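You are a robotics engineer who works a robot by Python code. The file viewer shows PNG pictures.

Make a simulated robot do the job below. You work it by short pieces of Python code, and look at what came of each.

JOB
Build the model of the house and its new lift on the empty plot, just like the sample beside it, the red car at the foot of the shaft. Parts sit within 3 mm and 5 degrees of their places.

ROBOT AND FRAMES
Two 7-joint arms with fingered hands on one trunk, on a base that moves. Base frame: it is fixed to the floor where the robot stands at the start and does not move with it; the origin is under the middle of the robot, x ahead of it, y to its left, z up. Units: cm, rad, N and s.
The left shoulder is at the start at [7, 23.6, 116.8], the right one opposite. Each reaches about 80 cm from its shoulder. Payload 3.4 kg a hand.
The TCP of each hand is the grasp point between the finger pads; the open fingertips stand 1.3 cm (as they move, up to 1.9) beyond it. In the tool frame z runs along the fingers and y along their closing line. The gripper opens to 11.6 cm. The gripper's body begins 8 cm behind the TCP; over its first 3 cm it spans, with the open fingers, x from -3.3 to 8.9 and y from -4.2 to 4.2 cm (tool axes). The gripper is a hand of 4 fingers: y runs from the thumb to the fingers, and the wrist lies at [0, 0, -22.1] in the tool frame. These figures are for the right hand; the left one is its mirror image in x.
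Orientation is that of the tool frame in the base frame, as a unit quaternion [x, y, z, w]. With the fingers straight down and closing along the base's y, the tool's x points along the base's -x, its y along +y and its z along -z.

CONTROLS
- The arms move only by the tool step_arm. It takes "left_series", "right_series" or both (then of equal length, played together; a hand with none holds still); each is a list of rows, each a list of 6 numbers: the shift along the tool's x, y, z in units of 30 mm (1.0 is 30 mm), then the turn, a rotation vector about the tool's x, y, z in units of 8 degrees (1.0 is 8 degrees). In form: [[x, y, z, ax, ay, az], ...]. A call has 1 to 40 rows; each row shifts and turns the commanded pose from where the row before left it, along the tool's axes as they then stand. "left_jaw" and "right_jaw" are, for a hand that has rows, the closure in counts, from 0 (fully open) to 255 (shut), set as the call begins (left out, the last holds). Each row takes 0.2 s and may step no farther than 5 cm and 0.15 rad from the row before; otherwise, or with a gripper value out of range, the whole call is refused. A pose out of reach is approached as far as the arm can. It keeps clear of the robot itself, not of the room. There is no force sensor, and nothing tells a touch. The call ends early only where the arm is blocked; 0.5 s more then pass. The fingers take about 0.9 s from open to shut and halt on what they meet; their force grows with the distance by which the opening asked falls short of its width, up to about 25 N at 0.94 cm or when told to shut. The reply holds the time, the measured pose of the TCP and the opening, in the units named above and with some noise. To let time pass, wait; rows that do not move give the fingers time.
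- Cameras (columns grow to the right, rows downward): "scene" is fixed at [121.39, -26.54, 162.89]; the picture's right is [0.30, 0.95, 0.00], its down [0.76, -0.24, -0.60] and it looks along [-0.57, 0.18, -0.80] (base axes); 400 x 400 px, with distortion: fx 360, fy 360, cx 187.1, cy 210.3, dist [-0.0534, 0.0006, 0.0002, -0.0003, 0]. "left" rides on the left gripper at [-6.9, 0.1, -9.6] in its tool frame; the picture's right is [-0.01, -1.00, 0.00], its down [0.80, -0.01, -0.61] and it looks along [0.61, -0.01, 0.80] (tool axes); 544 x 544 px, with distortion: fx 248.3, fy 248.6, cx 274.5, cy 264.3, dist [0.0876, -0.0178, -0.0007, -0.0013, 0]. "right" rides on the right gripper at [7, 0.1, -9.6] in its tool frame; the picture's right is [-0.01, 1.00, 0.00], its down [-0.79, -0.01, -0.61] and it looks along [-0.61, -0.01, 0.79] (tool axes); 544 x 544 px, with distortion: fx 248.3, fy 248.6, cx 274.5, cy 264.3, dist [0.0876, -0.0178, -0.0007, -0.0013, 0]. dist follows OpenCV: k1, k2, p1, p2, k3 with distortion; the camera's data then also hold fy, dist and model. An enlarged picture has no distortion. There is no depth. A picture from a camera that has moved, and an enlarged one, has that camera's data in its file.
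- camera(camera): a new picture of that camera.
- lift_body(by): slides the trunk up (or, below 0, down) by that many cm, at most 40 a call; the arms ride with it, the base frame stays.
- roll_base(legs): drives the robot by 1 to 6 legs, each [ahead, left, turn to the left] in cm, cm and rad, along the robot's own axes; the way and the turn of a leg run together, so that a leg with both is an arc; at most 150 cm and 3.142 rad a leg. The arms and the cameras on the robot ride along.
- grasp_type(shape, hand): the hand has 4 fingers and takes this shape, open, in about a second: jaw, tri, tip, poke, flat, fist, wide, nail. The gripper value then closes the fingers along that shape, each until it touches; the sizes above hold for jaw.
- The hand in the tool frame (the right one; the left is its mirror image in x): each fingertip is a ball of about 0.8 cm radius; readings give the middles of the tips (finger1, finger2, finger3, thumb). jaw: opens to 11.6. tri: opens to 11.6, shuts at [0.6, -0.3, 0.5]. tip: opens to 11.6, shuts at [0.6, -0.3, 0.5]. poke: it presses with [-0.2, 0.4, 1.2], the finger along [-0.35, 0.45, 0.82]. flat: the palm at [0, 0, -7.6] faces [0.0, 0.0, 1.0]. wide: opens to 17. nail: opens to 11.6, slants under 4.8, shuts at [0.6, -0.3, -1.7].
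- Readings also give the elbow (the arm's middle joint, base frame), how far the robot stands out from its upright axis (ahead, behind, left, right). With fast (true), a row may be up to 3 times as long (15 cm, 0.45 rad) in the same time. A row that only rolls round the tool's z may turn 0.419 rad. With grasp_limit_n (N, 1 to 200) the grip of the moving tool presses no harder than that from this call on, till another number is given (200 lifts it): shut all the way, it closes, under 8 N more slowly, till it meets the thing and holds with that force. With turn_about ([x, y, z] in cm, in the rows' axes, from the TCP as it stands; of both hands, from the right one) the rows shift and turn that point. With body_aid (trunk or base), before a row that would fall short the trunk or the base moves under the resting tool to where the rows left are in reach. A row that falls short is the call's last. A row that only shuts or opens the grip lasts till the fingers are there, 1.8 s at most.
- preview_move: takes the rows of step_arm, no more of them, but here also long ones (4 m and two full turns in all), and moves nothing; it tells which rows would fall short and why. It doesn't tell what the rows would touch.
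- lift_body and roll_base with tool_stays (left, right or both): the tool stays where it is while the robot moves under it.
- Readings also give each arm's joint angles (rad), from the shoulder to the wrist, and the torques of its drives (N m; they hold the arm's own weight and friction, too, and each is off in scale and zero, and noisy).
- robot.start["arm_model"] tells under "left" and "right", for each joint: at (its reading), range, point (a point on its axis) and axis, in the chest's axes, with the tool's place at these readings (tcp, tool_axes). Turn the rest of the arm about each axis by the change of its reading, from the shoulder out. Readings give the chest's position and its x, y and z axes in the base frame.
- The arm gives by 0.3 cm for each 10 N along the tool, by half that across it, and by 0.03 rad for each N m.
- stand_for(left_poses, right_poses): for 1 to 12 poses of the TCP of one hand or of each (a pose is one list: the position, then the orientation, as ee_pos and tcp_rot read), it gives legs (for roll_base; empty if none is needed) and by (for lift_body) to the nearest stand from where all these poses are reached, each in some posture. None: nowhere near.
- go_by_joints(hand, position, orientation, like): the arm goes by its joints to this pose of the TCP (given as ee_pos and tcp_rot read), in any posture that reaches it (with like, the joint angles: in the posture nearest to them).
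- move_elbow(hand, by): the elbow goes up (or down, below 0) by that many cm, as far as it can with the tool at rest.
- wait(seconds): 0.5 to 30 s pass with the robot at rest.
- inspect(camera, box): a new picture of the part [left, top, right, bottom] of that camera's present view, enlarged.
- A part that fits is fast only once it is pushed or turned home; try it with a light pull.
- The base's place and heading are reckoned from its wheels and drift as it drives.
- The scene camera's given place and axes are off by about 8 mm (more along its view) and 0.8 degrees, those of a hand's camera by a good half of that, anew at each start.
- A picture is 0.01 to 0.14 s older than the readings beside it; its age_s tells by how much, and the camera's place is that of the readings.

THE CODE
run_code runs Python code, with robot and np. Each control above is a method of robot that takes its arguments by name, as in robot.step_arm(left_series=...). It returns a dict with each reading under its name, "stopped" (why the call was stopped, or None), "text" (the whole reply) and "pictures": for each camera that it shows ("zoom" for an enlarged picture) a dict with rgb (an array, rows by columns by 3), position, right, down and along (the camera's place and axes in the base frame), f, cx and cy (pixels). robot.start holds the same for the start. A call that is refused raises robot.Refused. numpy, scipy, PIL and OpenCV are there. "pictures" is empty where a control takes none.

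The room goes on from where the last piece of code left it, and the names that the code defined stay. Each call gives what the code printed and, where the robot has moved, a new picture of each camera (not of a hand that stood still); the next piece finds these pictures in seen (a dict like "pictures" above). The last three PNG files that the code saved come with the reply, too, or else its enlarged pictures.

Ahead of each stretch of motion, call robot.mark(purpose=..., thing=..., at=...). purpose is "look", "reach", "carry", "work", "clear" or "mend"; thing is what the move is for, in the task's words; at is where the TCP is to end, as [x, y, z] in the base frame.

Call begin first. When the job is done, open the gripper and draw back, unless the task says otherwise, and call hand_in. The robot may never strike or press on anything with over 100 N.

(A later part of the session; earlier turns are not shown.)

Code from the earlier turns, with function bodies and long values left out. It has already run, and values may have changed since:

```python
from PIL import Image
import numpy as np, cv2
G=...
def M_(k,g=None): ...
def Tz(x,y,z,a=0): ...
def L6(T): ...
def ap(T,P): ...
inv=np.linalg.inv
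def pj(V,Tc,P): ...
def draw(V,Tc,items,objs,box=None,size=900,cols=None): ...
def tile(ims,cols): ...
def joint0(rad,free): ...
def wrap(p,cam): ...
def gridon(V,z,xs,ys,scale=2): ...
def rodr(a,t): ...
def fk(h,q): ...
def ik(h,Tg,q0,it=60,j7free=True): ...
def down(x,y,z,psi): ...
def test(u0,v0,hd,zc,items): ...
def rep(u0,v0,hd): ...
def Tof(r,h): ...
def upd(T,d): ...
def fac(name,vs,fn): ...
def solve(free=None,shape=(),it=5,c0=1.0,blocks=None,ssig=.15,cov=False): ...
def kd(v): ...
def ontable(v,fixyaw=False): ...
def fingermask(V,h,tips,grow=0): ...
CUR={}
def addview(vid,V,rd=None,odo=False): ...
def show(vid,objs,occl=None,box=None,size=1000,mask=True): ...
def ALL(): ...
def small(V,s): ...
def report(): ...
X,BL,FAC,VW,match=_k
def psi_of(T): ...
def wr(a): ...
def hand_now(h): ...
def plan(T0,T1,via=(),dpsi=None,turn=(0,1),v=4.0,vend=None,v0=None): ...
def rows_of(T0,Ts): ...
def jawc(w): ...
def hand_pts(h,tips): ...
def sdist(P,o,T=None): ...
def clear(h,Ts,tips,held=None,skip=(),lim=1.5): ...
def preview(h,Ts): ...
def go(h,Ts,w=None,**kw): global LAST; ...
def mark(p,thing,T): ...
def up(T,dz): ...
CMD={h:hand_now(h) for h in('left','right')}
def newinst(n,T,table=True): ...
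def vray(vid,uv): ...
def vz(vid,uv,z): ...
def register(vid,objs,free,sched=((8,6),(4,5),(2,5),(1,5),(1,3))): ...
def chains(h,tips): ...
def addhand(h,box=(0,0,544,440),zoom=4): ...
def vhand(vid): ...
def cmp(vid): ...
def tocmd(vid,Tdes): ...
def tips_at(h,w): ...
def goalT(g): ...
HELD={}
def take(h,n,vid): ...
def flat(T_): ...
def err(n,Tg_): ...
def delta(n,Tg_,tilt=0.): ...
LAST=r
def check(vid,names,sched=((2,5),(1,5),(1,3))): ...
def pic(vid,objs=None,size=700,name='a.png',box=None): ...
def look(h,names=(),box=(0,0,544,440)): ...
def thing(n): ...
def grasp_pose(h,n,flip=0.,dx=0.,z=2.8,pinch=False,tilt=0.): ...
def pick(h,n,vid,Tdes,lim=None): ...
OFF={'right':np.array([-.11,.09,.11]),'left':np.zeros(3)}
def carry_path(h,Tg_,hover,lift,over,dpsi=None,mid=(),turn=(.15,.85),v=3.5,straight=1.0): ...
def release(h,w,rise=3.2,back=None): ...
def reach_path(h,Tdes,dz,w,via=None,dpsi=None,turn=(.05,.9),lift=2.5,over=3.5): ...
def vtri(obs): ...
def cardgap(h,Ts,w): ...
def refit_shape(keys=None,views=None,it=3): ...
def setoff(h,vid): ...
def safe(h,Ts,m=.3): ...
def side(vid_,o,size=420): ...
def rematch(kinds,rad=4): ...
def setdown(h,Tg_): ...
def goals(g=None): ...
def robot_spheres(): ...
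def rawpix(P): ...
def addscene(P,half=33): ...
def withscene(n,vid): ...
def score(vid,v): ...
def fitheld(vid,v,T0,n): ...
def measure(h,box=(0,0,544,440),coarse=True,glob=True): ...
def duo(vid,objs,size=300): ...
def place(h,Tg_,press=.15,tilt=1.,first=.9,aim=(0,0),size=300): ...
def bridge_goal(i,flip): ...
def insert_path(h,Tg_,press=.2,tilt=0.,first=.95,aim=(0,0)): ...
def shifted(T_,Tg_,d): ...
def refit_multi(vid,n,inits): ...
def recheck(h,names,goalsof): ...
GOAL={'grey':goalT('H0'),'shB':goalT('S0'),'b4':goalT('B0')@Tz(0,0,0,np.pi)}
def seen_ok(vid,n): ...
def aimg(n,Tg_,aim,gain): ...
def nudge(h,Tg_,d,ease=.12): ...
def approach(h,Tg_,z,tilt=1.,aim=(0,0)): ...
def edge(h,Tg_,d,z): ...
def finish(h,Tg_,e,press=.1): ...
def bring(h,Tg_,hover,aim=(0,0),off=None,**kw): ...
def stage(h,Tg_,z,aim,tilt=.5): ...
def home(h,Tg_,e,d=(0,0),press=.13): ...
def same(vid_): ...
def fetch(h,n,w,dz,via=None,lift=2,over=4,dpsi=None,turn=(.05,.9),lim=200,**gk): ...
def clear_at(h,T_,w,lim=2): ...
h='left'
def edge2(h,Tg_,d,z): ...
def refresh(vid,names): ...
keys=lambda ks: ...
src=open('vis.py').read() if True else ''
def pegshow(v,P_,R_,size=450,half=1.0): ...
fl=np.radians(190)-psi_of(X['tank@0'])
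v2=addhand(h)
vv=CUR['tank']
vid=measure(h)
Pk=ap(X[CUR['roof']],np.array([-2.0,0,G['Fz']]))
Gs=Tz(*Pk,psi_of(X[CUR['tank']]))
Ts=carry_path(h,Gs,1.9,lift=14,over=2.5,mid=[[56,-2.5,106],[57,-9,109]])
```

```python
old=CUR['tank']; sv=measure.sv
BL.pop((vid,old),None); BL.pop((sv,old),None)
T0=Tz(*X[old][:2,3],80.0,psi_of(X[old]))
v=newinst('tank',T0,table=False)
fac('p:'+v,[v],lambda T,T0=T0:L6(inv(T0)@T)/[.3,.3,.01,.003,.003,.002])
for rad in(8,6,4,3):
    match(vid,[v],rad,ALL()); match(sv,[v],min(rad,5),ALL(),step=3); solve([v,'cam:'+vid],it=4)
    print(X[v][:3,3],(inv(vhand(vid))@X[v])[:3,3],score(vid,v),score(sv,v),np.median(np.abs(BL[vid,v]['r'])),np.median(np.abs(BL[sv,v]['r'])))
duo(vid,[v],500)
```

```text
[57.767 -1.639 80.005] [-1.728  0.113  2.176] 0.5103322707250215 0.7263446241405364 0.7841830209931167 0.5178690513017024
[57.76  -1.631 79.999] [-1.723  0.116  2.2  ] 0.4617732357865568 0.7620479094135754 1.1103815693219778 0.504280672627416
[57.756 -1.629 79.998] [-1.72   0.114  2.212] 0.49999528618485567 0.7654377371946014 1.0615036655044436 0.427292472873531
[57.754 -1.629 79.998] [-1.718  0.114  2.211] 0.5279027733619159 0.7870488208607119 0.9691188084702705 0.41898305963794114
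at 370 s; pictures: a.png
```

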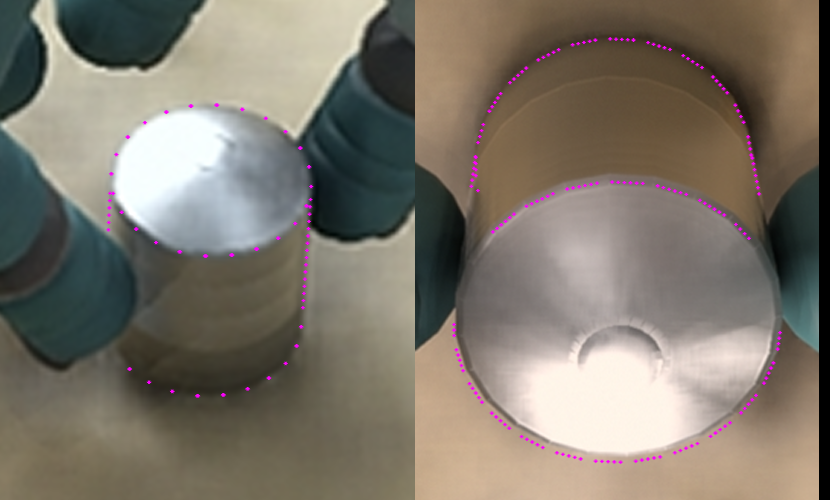

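```python
HELD[h]=('tank',inv(vhand(vid))@X[v]); REL0=HELD[h][1].copy()
Gs=Tz(*Pk,psi_of(X[v])); GOAL['tank']=Gs
vid,e=bring(h,Gs,1.9,off=(0,-.03,.08),lift=14,over=2.5,mid=[[56,-2.5,106],[57,-9,109]])
print(HELD[h][1][:3,3]); duo(vid,[CUR['tank']],500)
```

```text
16 psi -170.2 [ 58.131 -15.348 105.803] {'held-roof@7': (1.47, 15), 'table': 0.91, 'other hand': 23.9} every row is in reach
t 374.2 rows 16 stopped None width 1.27 | cam-cmd [-0.107 -0.013  0.101] [-0.14 -0.06  0.19] | read-cam [ 0.01 -0.01 -0.08] q [ 2.    0.11 -1.63  1.92 -1.18  1.42 -0.07] chest 120.32
L215 off [-0.098 -0.008  0.042]
scene adds (37, np.float64(0.44)) shift [ 0.009 -0.003  0.021 -0.135  0.001 -0.   ]
in-hand change [ 0.057 -0.002  0.074 -1.181  0.074  0.006] score 0.9 n 88
tank vs goal (cm, deg) [-0.042  0.02   1.935 -1.37   0.055  0.222]
[-1.774  0.103  2.137]
at 374 s; pictures: scene, left, a.png
```

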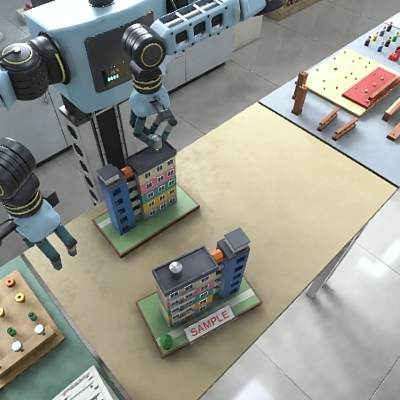

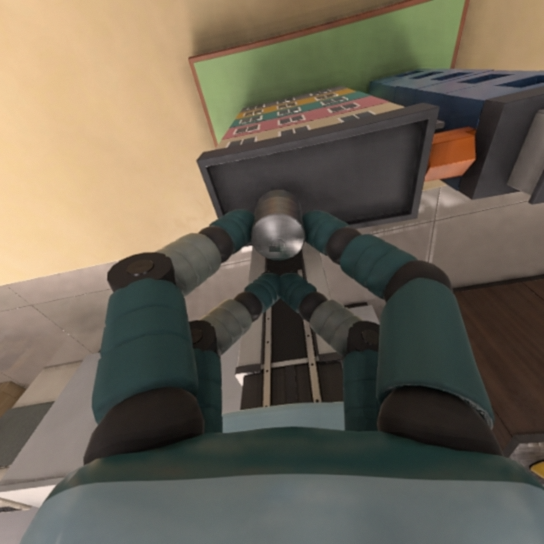

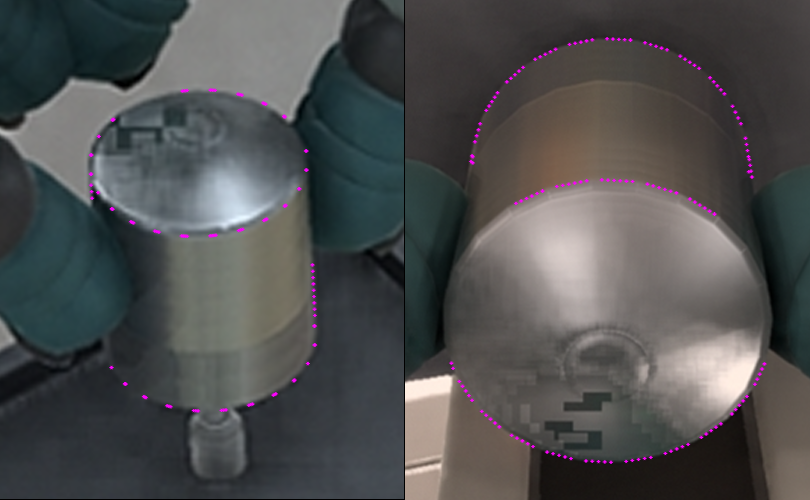

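```python
print(ap(X[CUR['roof']],np.array([-2.0,0,G['Fz']]))-Pk, score(vid,CUR['roof']))
vid,e=stage(h,Gs,1.0,aim=(-.02,0.01),tilt=.3)
Image.fromarray(tile([show(measure.sv,[CUR['tank']],size=400,mask=False),show(vid,[CUR['tank']],size=400,mask=False),show(vid,[CUR['roof']],size=600,mask=False)],3)).save('a.png')
```

```text
[ 0.    -0.001  0.002] 0.7332831321427027
t 375.7 rows 5 stopped None width 1.28 | cam-cmd [-0.088  0.039  0.1  ] [-0.06 -0.04  0.23] | read-cam [0.16 0.04 0.04] q [ 1.98  0.1  -1.65  1.92 -1.19  1.41 -0.06] chest 120.32
L217 off [0.016 0.107 0.035]
scene adds (39, np.float64(0.38)) shift [ 0.001 -0.001 -0.002 -0.042 -0.067 -0.   ]
in-hand change [-0.005 -0.001 -0.012  0.253  0.    -0.001] score 0.95 n 94
tank vs goal (cm, deg) [ 0.092  0.127  0.984 -0.641 -0.035  0.247]
at 376 s; pictures: scene, left, a.png
```

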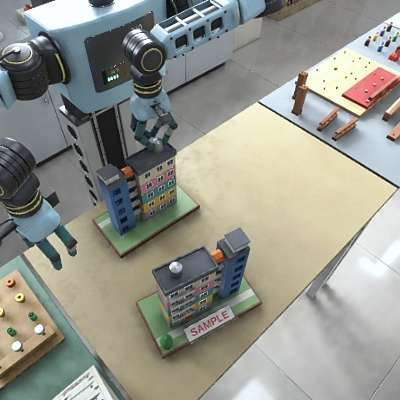

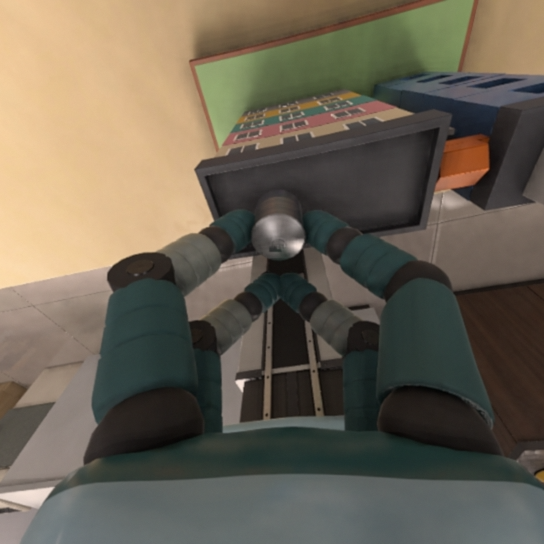

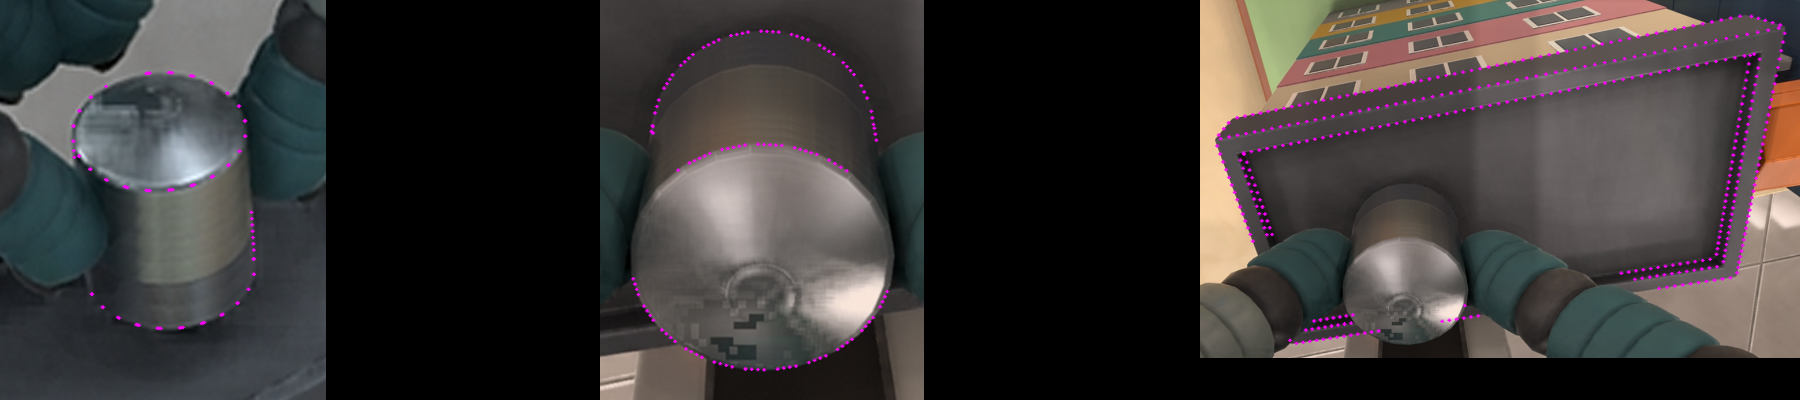

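```python
vid,e=edge2(h,Gs,(-.055,-.075),.55)
print(e)
if e[2]<.63 and np.hypot(*e[:2])<.11:
    vid,e=finish(h,Gs,e,press=.08)
```

```text
t 376.6 rows 3 stopped None width 1.28 | cam-cmd [-0.068 -0.029  0.109] [-0.16 -0.19  0.28] | read-cam [0.1  0.06 0.03] q [ 1.98  0.09 -1.66  1.92 -1.2   1.4  -0.06] chest 120.32
L219 off [-0.03   0.039  0.098]
scene adds (39, np.float64(0.45)) shift [ 0.005  0.001  0.008 -0.046 -0.047 -0.001]
in-hand change [ 0.005  0.002  0.012 -0.015  0.018  0.003] score 0.96 n 94
tank vs goal (cm, deg) [-0.004 -0.013  0.624 -0.636  0.004  0.249]
asked [-0.055 -0.075] got [-0.096 -0.14 ]
[-0.004 -0.013  0.624 -0.636  0.004  0.249]
t 377.4 rows 3 stopped None width 1.28 | cam-cmd [-0.036 -0.153  0.199] [-0.16 -0.14  0.31] | read-cam [-0.01  0.15 -0.09] q [ 1.97  0.09 -1.67  1.93 -1.22  1.39 -0.05] chest 120.32
L221 off [-0.004  0.032  0.174]
scene adds (38, np.float64(0.4)) shift [-0.004 -0.006 -0.013 -0.105 -0.074  0.   ]
in-hand change [ 0.022  0.008  0.027  0.522 -0.184  0.002] score 0.79 n 95
tank vs goal (cm, deg) [ 0.045 -0.013  0.025 -0.121 -0.236  0.228]
at 377 s; pictures: scene, left, a.png
```

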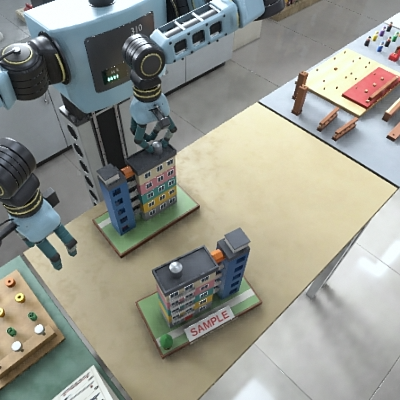

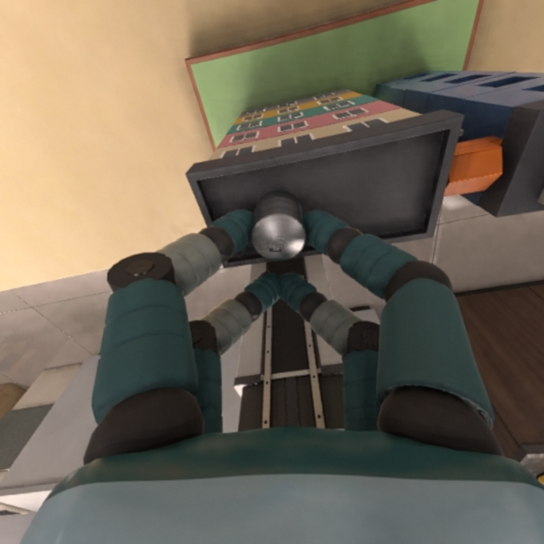

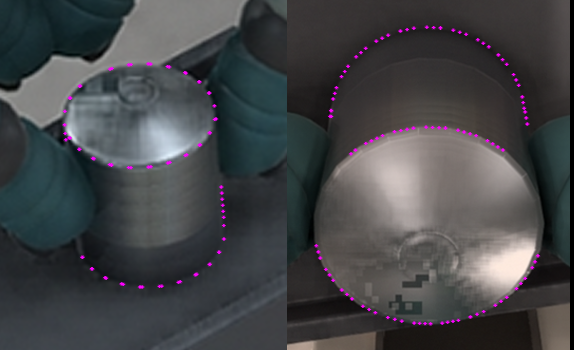

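```python
assert abs(e[2])<.08
release(h,4.2,rise=4.2)
Gn=goalT('tank'); GOAL['tank']=Tz(*Gn[:3,3],psi_of(Gs))
vid=recheck(h,['tank','roof','cap','ob'],GOAL)
Image.fromarray(tile([show(vid,[CUR[n] for n in('tank','roof','cap','ob')],size=900,mask=False),show(measure.sv,[CUR[n] for n in('tank','roof','cap','ob')],size=900,mask=False)],2)).save('a.png')
```

```text
release {'roof@7': (0.41, 0), 'table': 22.44, 'other hand': 23.7}
t 380.0 rows 6 stopped None width 4.2 | cam-cmd [ 0.071  0.018 -0.015] [-0.13 -0.08  0.18] | read-cam [ 0.02 -0.07 -0.05] q [ 2.02  0.1  -1.59  1.89 -1.14  1.48 -0.08] chest 120.32
0.88 0.86 tank vs goal (cm, deg) [-0.071  0.053 -0.002 -0.025  0.004  0.229]
0.73 0.96 roof vs goal (cm, deg) [-0.076 -0.053 -0.019  0.106  0.033  0.426]
0.79 0.82 cap vs goal (cm, deg) [ 0.023 -0.008 -0.047  0.071 -0.107  0.219]
0.73 0.88 ob vs goal (cm, deg) [-0.016  0.014 -0.008  0.051  0.021 -0.328]
at 380 s; pictures: scene, left, a.png
```

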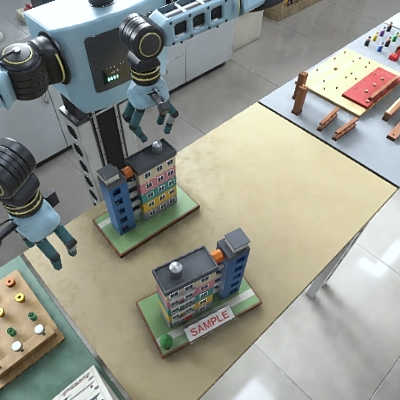

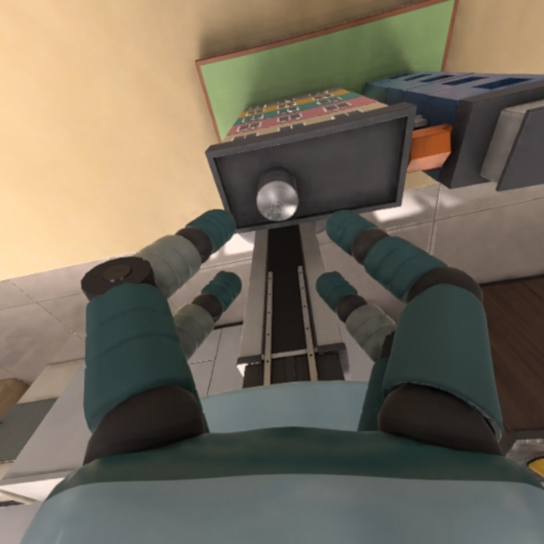

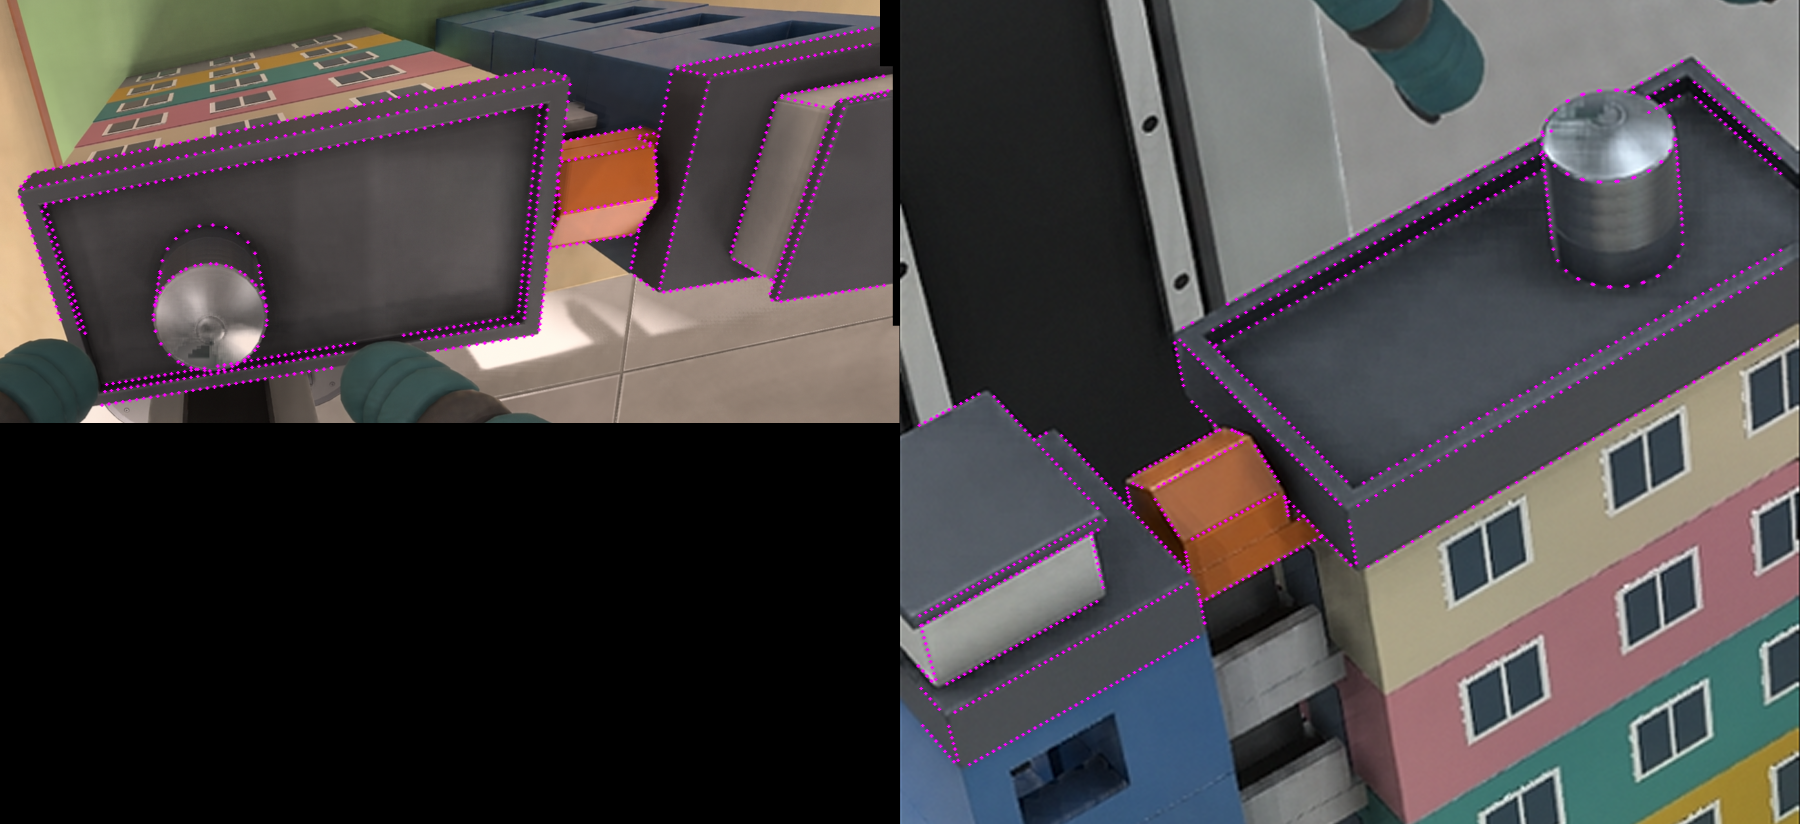

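```python
T1=CMD[h].copy(); T1[:3,3]=[56,4,112]
Ts=plan(CMD[h],T1,via=[CMD[h][:3,3]+[0,.5,2.0],[57,-6,112]],vend=1.0)
print(len(Ts),clear(h,Ts,LAST[h+'_fingertips'],lim=3),preview(h,Ts).split('\n'+h+' fingertips')[0])
safe(h,Ts); mark('clear',thing('tank'),Ts[-1]); go(h,Ts,w=6.4)
p=robot.camera(camera='scene')['pictures']['scene']['rgb']
a=robot.inspect(camera='scene',box=[85,130,210,260])['pictures']['zoom']['rgb']
b=robot.inspect(camera='scene',box=[130,222,268,362])['pictures']['zoom']['rgb']
f=lambda im:cv2.resize(im,(int(im.shape[1]*900/im.shape[0]),900),interpolation=cv2.INTER_CUBIC)
Image.fromarray(np.hstack([f(a),f(b)])).save('a.png')
```

```text
9 {'tank@8': (2.89, 0), 'table': 26.93, 'other hand': 23.9} every row is in reach
t 382.2 rows 9 stopped None width 6.35 | cam-cmd [-0.113  0.041  0.108] [-0.22 -0.12  0.22] | read-cam [-0.04  0.04 -0.11] q [ 2.03  0.78 -1.57  2.11 -1.13  1.68 -0.48] chest 120.41
at 382 s; pictures: scene, left, a.png
```

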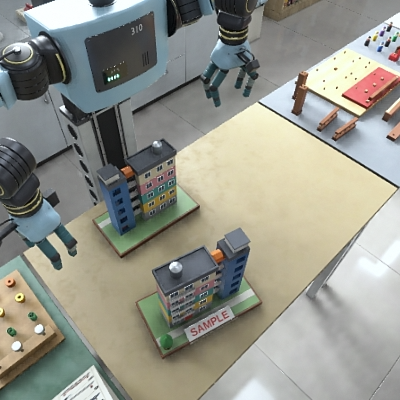

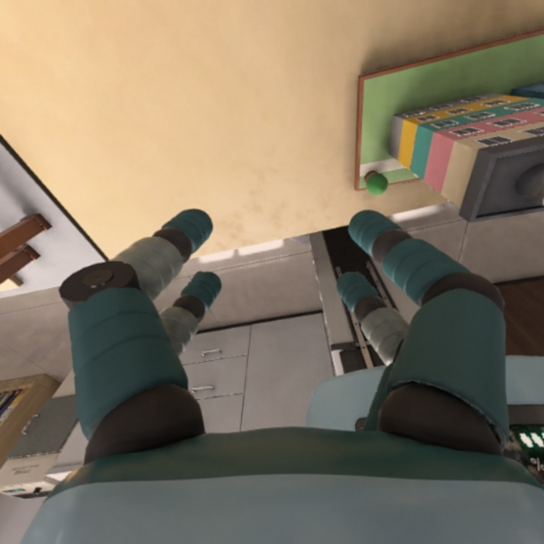

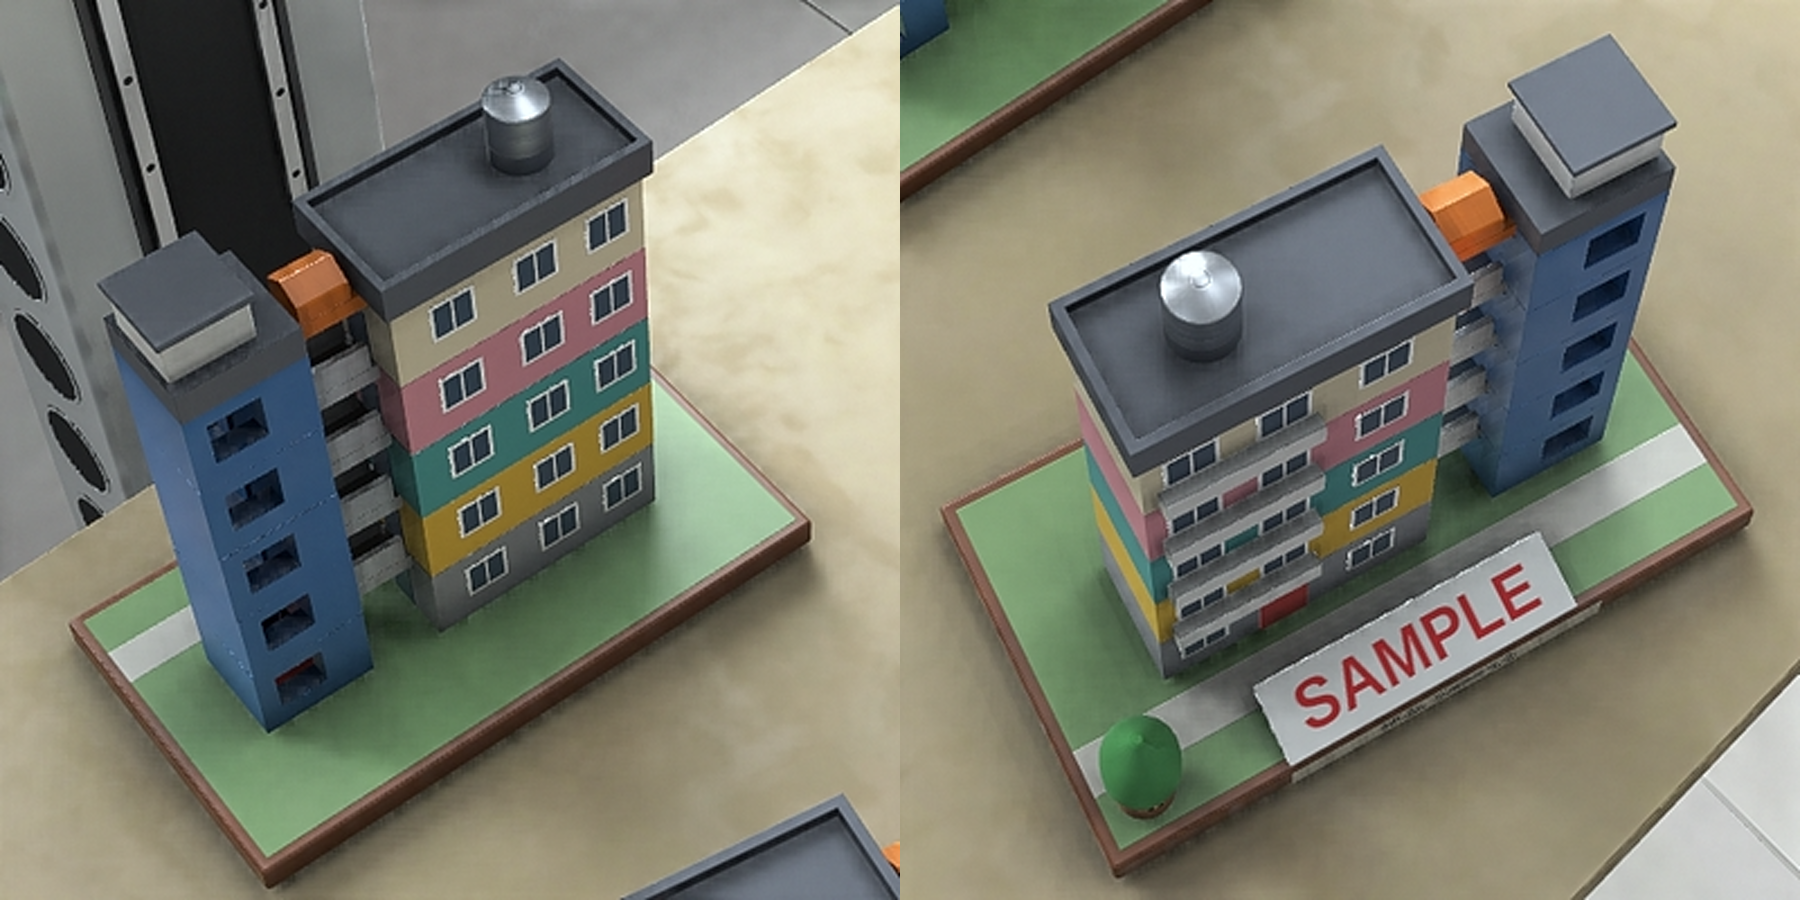

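```python
names=['grey','yellow','teal','pink','beige','shB','shA','shE','shD','shC','b4','b2','b3','b1','ob','roof','cap','tank','tree']
vid=addhand(h); register(vid,ALL(),['cam:'+vid])
svF=addscene(X[CUR['plot']][:3,3]+[0,0,12],half=62)
vs=[]
for n in names:
    T_=X[CUR[n]]; v=newinst(n,T_,table=False); T0=Tz(T_[0,3],T_[1,3],T_[2,3],psi_of(T_)); X[v]=T0.copy()
    fac('p:'+v,[v],lambda T,T0=T0,n=n:L6(inv(T0)@T)/[.15,.15,.05,.005,.005,.03 if n not in('tank','tree') else .002]); vs.append(v)
for rad in(4,3): match(vid,ALL(),rad); match(svF,ALL(),3,step=5); solve(vs+['cam:'+vid],it=4)
for n in names: print(round(score(svF,CUR[n]),2) if (svF,CUR[n]) in BL else '-',end=' '); err(n,GOAL[n])
err('car',GOAL['car'] if 'car' in GOAL else goalT('car'))
r=robot.camera(camera='right')['pictures']['right']['rgb']
Image.fromarray(tile([show(svF,[CUR[n] for n in names+['car','plot']],size=1000,mask=False),show(vid,[CUR['tree']],size=500,mask=False)],2)).save('a.png')
```

```text
0.91 grey vs goal (cm, deg) [-0.043 -0.003  0.013 -0.007 -0.28   0.152]
0.98 yellow vs goal (cm, deg) [-0.088  0.009  0.024 -0.066  0.284  0.054]
0.97 teal vs goal (cm, deg) [-0.039  0.027  0.009  0.424 -0.157  0.393]
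0.93 pink vs goal (cm, deg) [-0.053  0.015 -0.003  0.602  0.101  0.359]
0.94 beige vs goal (cm, deg) [-0.037 -0.024 -0.011  0.225 -0.211  0.528]
0.81 shB vs goal (cm, deg) [-0.025 -0.035  0.001 -0.118 -0.     0.278]
0.59 shA vs goal (cm, deg) [-0.046 -0.053 -0.041 -0.073  0.037  0.814]
0.7 shE vs goal (cm, deg) [-0.023  0.015  0.004  0.127  0.04  -0.131]
0.7 shD vs goal (cm, deg) [ 0.012  0.    -0.029  0.321  0.04  -0.221]
0.8 shC vs goal (cm, deg) [ 0.014 -0.031 -0.048  0.09   0.01   0.188]
0.99 b4 vs goal (cm, deg) [ 0.017 -0.063  0.069 -0.095  0.01  -0.556]
0.97 b2 vs goal (cm, deg) [-0.053 -0.014  0.005  0.154 -0.045 -1.674]
0.98 b3 vs goal (cm, deg) [-0.032  0.034  0.01   0.21   0.019 -0.26 ]
0.98 b1 vs goal (cm, deg) [-0.005  0.032  0.014  0.205  0.044 -0.521]
0.88 ob vs goal (cm, deg) [-0.019  0.01  -0.006  0.253  0.074 -0.15 ]
0.96 roof vs goal (cm, deg) [-0.068 -0.049 -0.011  0.11  -0.101  0.452]
0.82 cap vs goal (cm, deg) [ 0.021 -0.021 -0.055  0.272  0.14   0.11 ]
0.76 tank vs goal (cm, deg) [-0.072  0.057 -0.017  0.011 -0.072  0.232]
- Traceback (most recent call last):
  File "code145", line 10, in <module>
    for n in names: print(round(score(svF,CUR[n]),2) if (svF,CUR[n]) in BL else '-',end=' '); err(n,GOAL[n])
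                                                                                                    ~~~~^^^
KeyError: 'tree'
at 382 s; pictures: 3375_zoom.png, 3376_zoom.png, 3377_zoom.png
```

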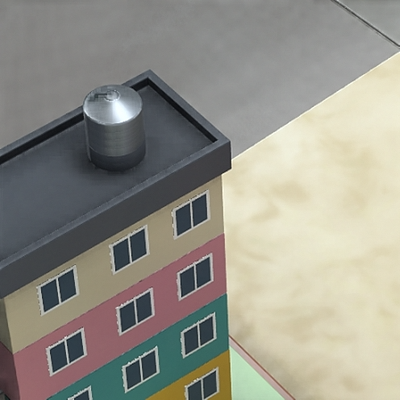

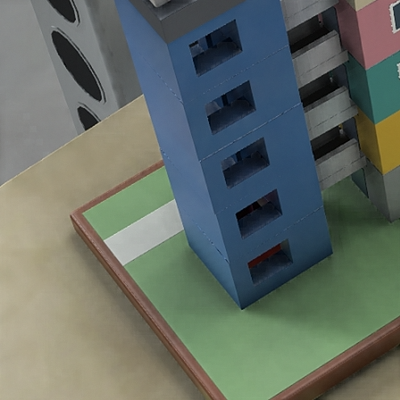

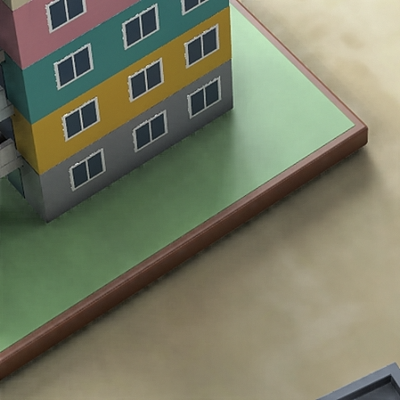

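```python
print(score(vid,CUR['tree'])); err('tree',goalT('tree')); err('car',goalT('car'))
Image.fromarray(tile([show(svF,[CUR[n] for n in names+['car','plot']],size=900,mask=False),show(vid,[CUR['tree']],size=500,mask=False)],2)).save('a.png')
```

```text
0.6397600609041415
tree vs goal (cm, deg) [ 0.041 -0.012  0.006  0.057 -0.2    9.782]
car vs goal (cm, deg) [-0.031  0.057  0.003 -0.032 -0.057 90.111]
at 382 s; pictures: a.png
```

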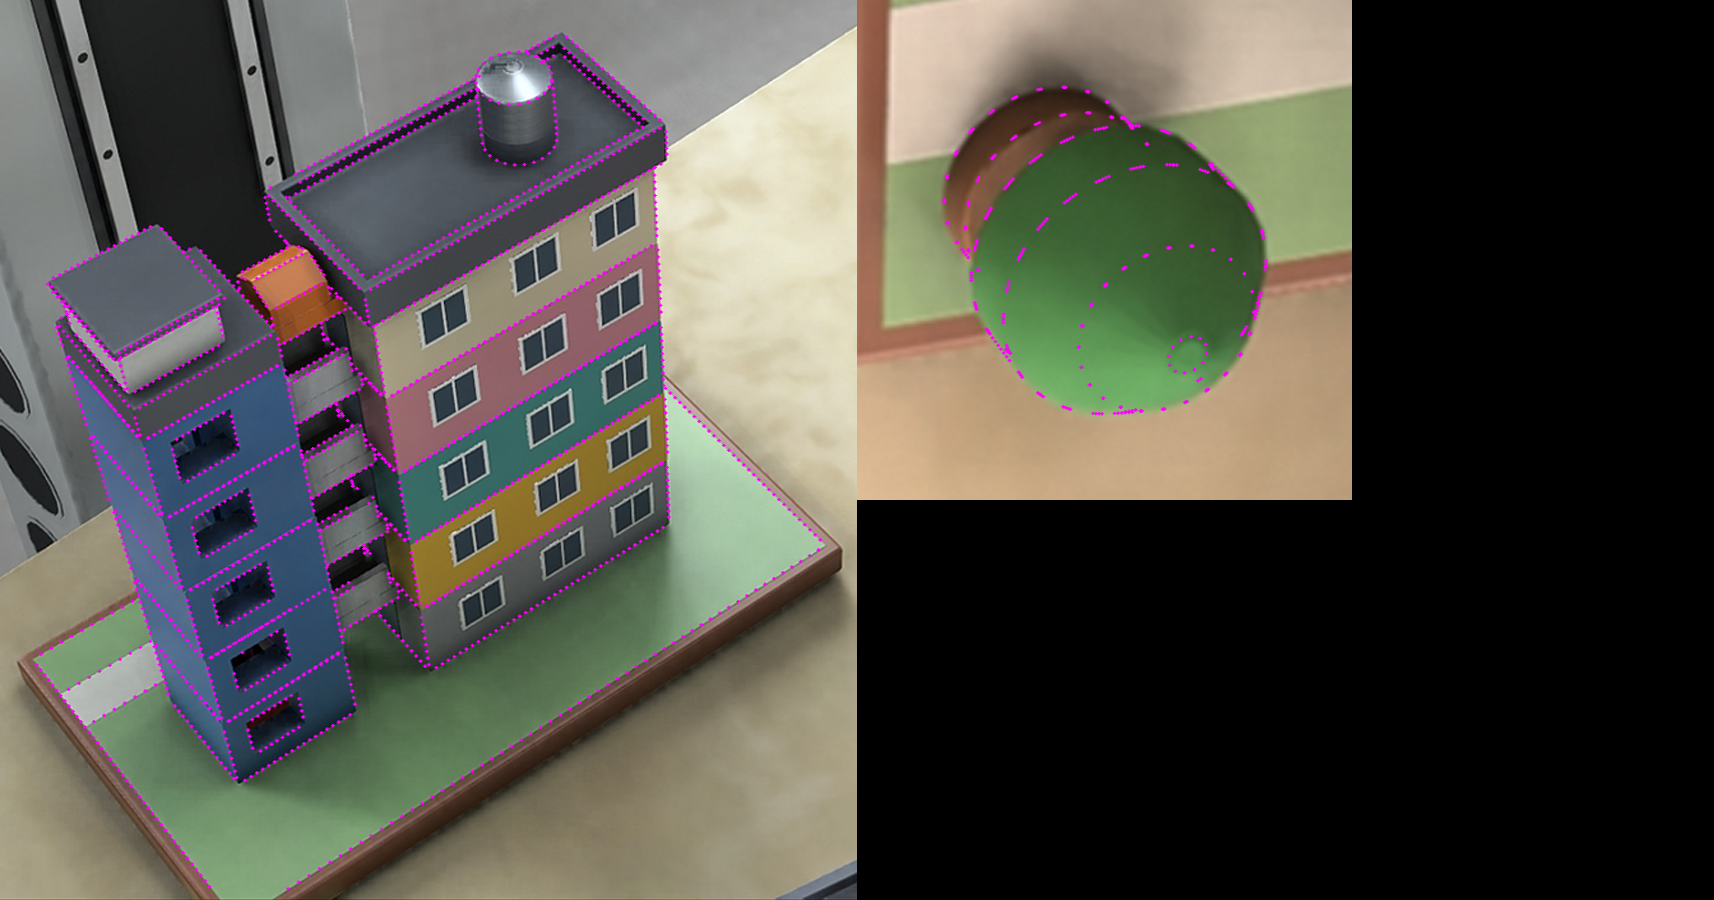

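```python
ks=[k for k in BL if kd(k[1])=='car' and len(BL[k]['r'])>25]
print([(k,len(BL[k]['r'])) for k in ks][:60])
def azi(k):
    V=VW[k[0]]; c=ap(inv(X[k[1]]),X[V['var']][:3,3]); return np.degrees(np.arctan2(c[1],c[0])).round(0), np.degrees(np.arctan2(c[2],np.hypot(c[0],c[1]))).round(0), np.linalg.norm(c).round(0)
print([(k,azi(k)) for k in ks][:60])
i=src.find("k=='car'"); print(src[i:i+500])
Image.fromarray(np.zeros((8,8,3),np.uint8)).save('a.png')
```

```text
[(('S0', 'car@0'), 68), (('R0', 'car@0'), 85), (('R1', 'car@0'), 116), (('R2', 'car@1'), 144), (('R3', 'car@1'), 144), (('R4', 'car@2'), 163), (('R5', 'car@3'), 162), (('R6', 'car@4'), 154), (('R7', 'car@5'), 148), (('R8', 'car@5'), 61), (('R9', 'car@5'), 30), (('R11', 'car@5'), 87), (('R12', 'car@5'), 81), (('R13', 'car@5'), 82), (('R28', 'car@5'), 181), (('S29', 'car@5'), 35), (('R30', 'car@5'), 202), (('S31', 'car@5'), 39), (('R32', 'car@5'), 190), (('S33', 'car@5'), 39), (('R34', 'car@5'), 191), (('S35', 'car@5'), 39), (('R36', 'car@5'), 211), (('S37', 'car@5'), 39), (('R38', 'car@5'), 214), (('S39', 'car@5'), 39), (('R40', 'car@5'), 220), (('S41', 'car@5'), 39), (('R42', 'car@5'), 220), (('S43', 'car@5'), 39), (('R44', 'car@5'), 174), (('S45', 'car@5'), 34)]
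[(('S0', 'car@0'), (np.float64(-17.0), np.float64(63.0), np.float64(94.0))), (('R0', 'car@0'), (np.float64(164.0), np.float64(35.0), np.float64(60.0))), (('R1', 'car@0'), (np.float64(-172.0), np.float64(68.0), np.float64(37.0))), (('R2', 'car@1'), (np.float64(-137.0), np.float64(63.0), np.float64(19.0))), (('R3', 'car@1'), (np.float64(92.0), np.float64(68.0), np.float64(18.0))), (('R4', 'car@2'), (np.float64(98.0), np.float64(65.0), np.float64(14.0))), (('R5', 'car@3'), (np.float64(98.0), np.float64(65.0), np.float64(14.0))), (('R6', 'car@4'), (np.float64(96.0), np.float64(65.0), np.float64(14.0))), (('R7', 'car@5'), (np.float64(91.0), np.float64(70.0), np.float64(17.0))), (('R8', 'car@5'), (np.float64(19.0), np.float64(34.0), np.float64(27.0))), (('R9', 'car@5'), (np.float64(-88.0), np.float64(67.0), np.float64(18.0))), (('R11', 'car@5'), (np.float64(-87.0), np.float64(60.0), np.float64(15.0))), (('R12', 'car@5'), (np.float64(-88.0), np.float64(61.0), np.float64(15.0))), (('R13', 'car@5'), (np.float64(-87.0), np.float64(66.0), np.float64(18.0))), (('R28', 'car@5'), (np.float64(-91.0), np.float64(80.0), np.float64(15.0))), (('S29', 'car@5'), (np.float64(-21.0), np.float64(55.0), np.float64(101.0))), (('R30', 'car@5'), (np.float64(-79.0), np.float64(79.0), np.float64(15.0))), (('S31', 'car@5'), (np.float64(-21.0), np.float64(55.0), np.float64(101.0))), (('R32', 'car@5'), (np.float64(-84.0), np.float64(79.0), np.float64(14.0))), (('S33', 'car@5'), (np.float64(-21.0), np.float64(55.0), np.float64(101.0))), (('R34', 'car@5'), (np.float64(-83.0), np.float64(79.0), np.float64(15.0))), (('S35', 'car@5'), (np.float64(-21.0), np.float64(55.0), np.float64(101.0))), (('R36', 'car@5'), (np.float64(-81.0), np.float64(79.0), np.float64(14.0))), (('S37', 'car@5'), (np.float64(-21.0), np.float64(55.0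), np.float64(101.0))), (('R38', 'car@5'), (np.float64(-81.0), np.float64(80.0), np.float64(14.0))), (('S39', 'car@5'), (np.float64(-21.0), np.float64(55.0), np.float64(101.0))), (('R40', 'car@5'), (np.float64(-80.0), np.float64(79.0), np.float64(14.0))), (('S41', 'car@5'), (np.float64(-21.0), np.float64(55.0), np.float64(101.0))), (('R42', 'car@5'), (np.float64(-80.0), np.float64(79.0), np.float64(14.0))), (('S43', 'car@5'), (np.float64(-21.0), np.float64(55.0), np.float64(101.0))), (('R44', 'car@5'), (np.float64(-80.0), np.float64(81.0), np.float64(16.0))), (('S45', 'car@5'), (np.float64(-21.0), np.float64(55.0), np.float64(101.0)))]
k=='car':
        a=g['CW']/2; m.box(-a,a,-a,a,0,g['CH']); m.cone(0,0,g['CH'],g['CKr'],g['CKH'],g['CKr']); m.circ(0,0,g['CKH']-.02,g['CKr']-.02)
    elif k=='roof':
        a,b,H,r=g['FL']/2,g['FW']/2,g['FH'],g['Fr']
        m.rect(-a,a,-b,b,0); m.rect(-a,a,-b,b,H); m.vert(-a,a,-b,b,0,H); m.rect(-a+r,a-r,-b+r,b-r,H)
        m.occ(-a,a,-b,b,0,g['Fz'])
        for s_ in(-1,1): m.occ(-a,a,s_*b,s_*(b-r),0,H); m.occ(s_*a,s_*(a-r),-b,b,0,H)
        m.peg(g['Fp'],0,g['Fz'],g['pr'],g['ph']); m.rect(-a+r
at 382 s; pictures: a.png
```

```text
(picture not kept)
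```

```python
def crop(k,size=400):
    V=VW[k[0]]; u=pj(V,X[V['var']],ap(X[k[1]],M_('car').S.reshape(-1,3))); c=(u.min(0)+u.max(0))/2; hb=(u.max(0)-u.min(0)).max()*.65
    s=size/(2*hb); return cv2.warpAffine(V['rgb'],np.array([[s,0,-s*(c[0]-hb)],[0,s,-s*(c[1]-hb)]]),(size,size),flags=cv2.INTER_CUBIC)
Image.fromarray(tile([crop(k) for k in [('S0','car@0'),('R0','car@0'),('R1','car@0'),('R2','car@1'),('R3','car@1'),('R7','car@5'),('R8','car@5'),('R9','car@5')]],4)).save('a.png')
```

```text
at 382 s; pictures: a.png
```

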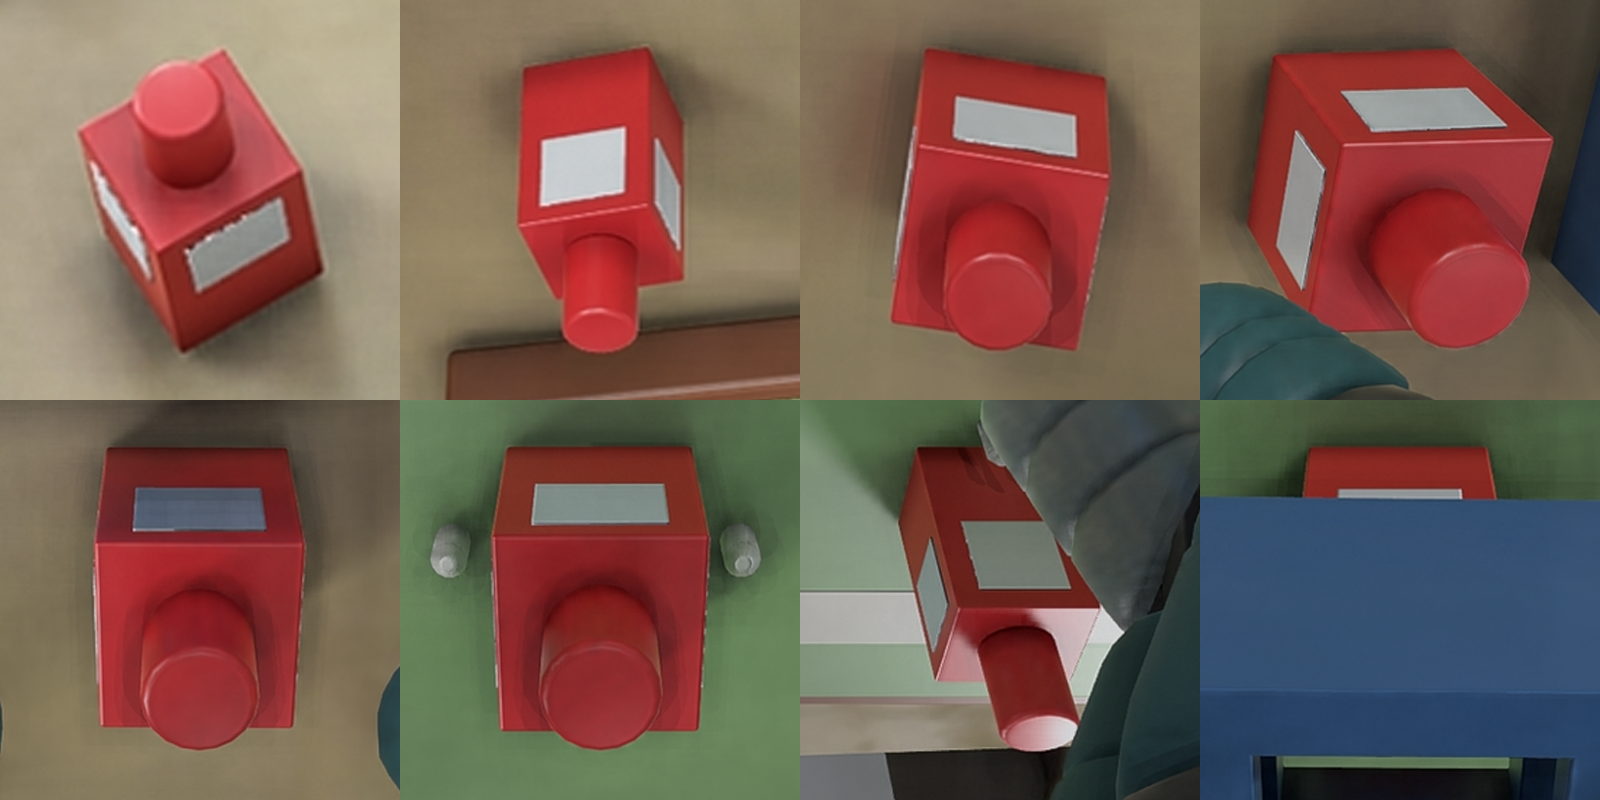

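Request:
hand_in()

```text
Handed in.
```

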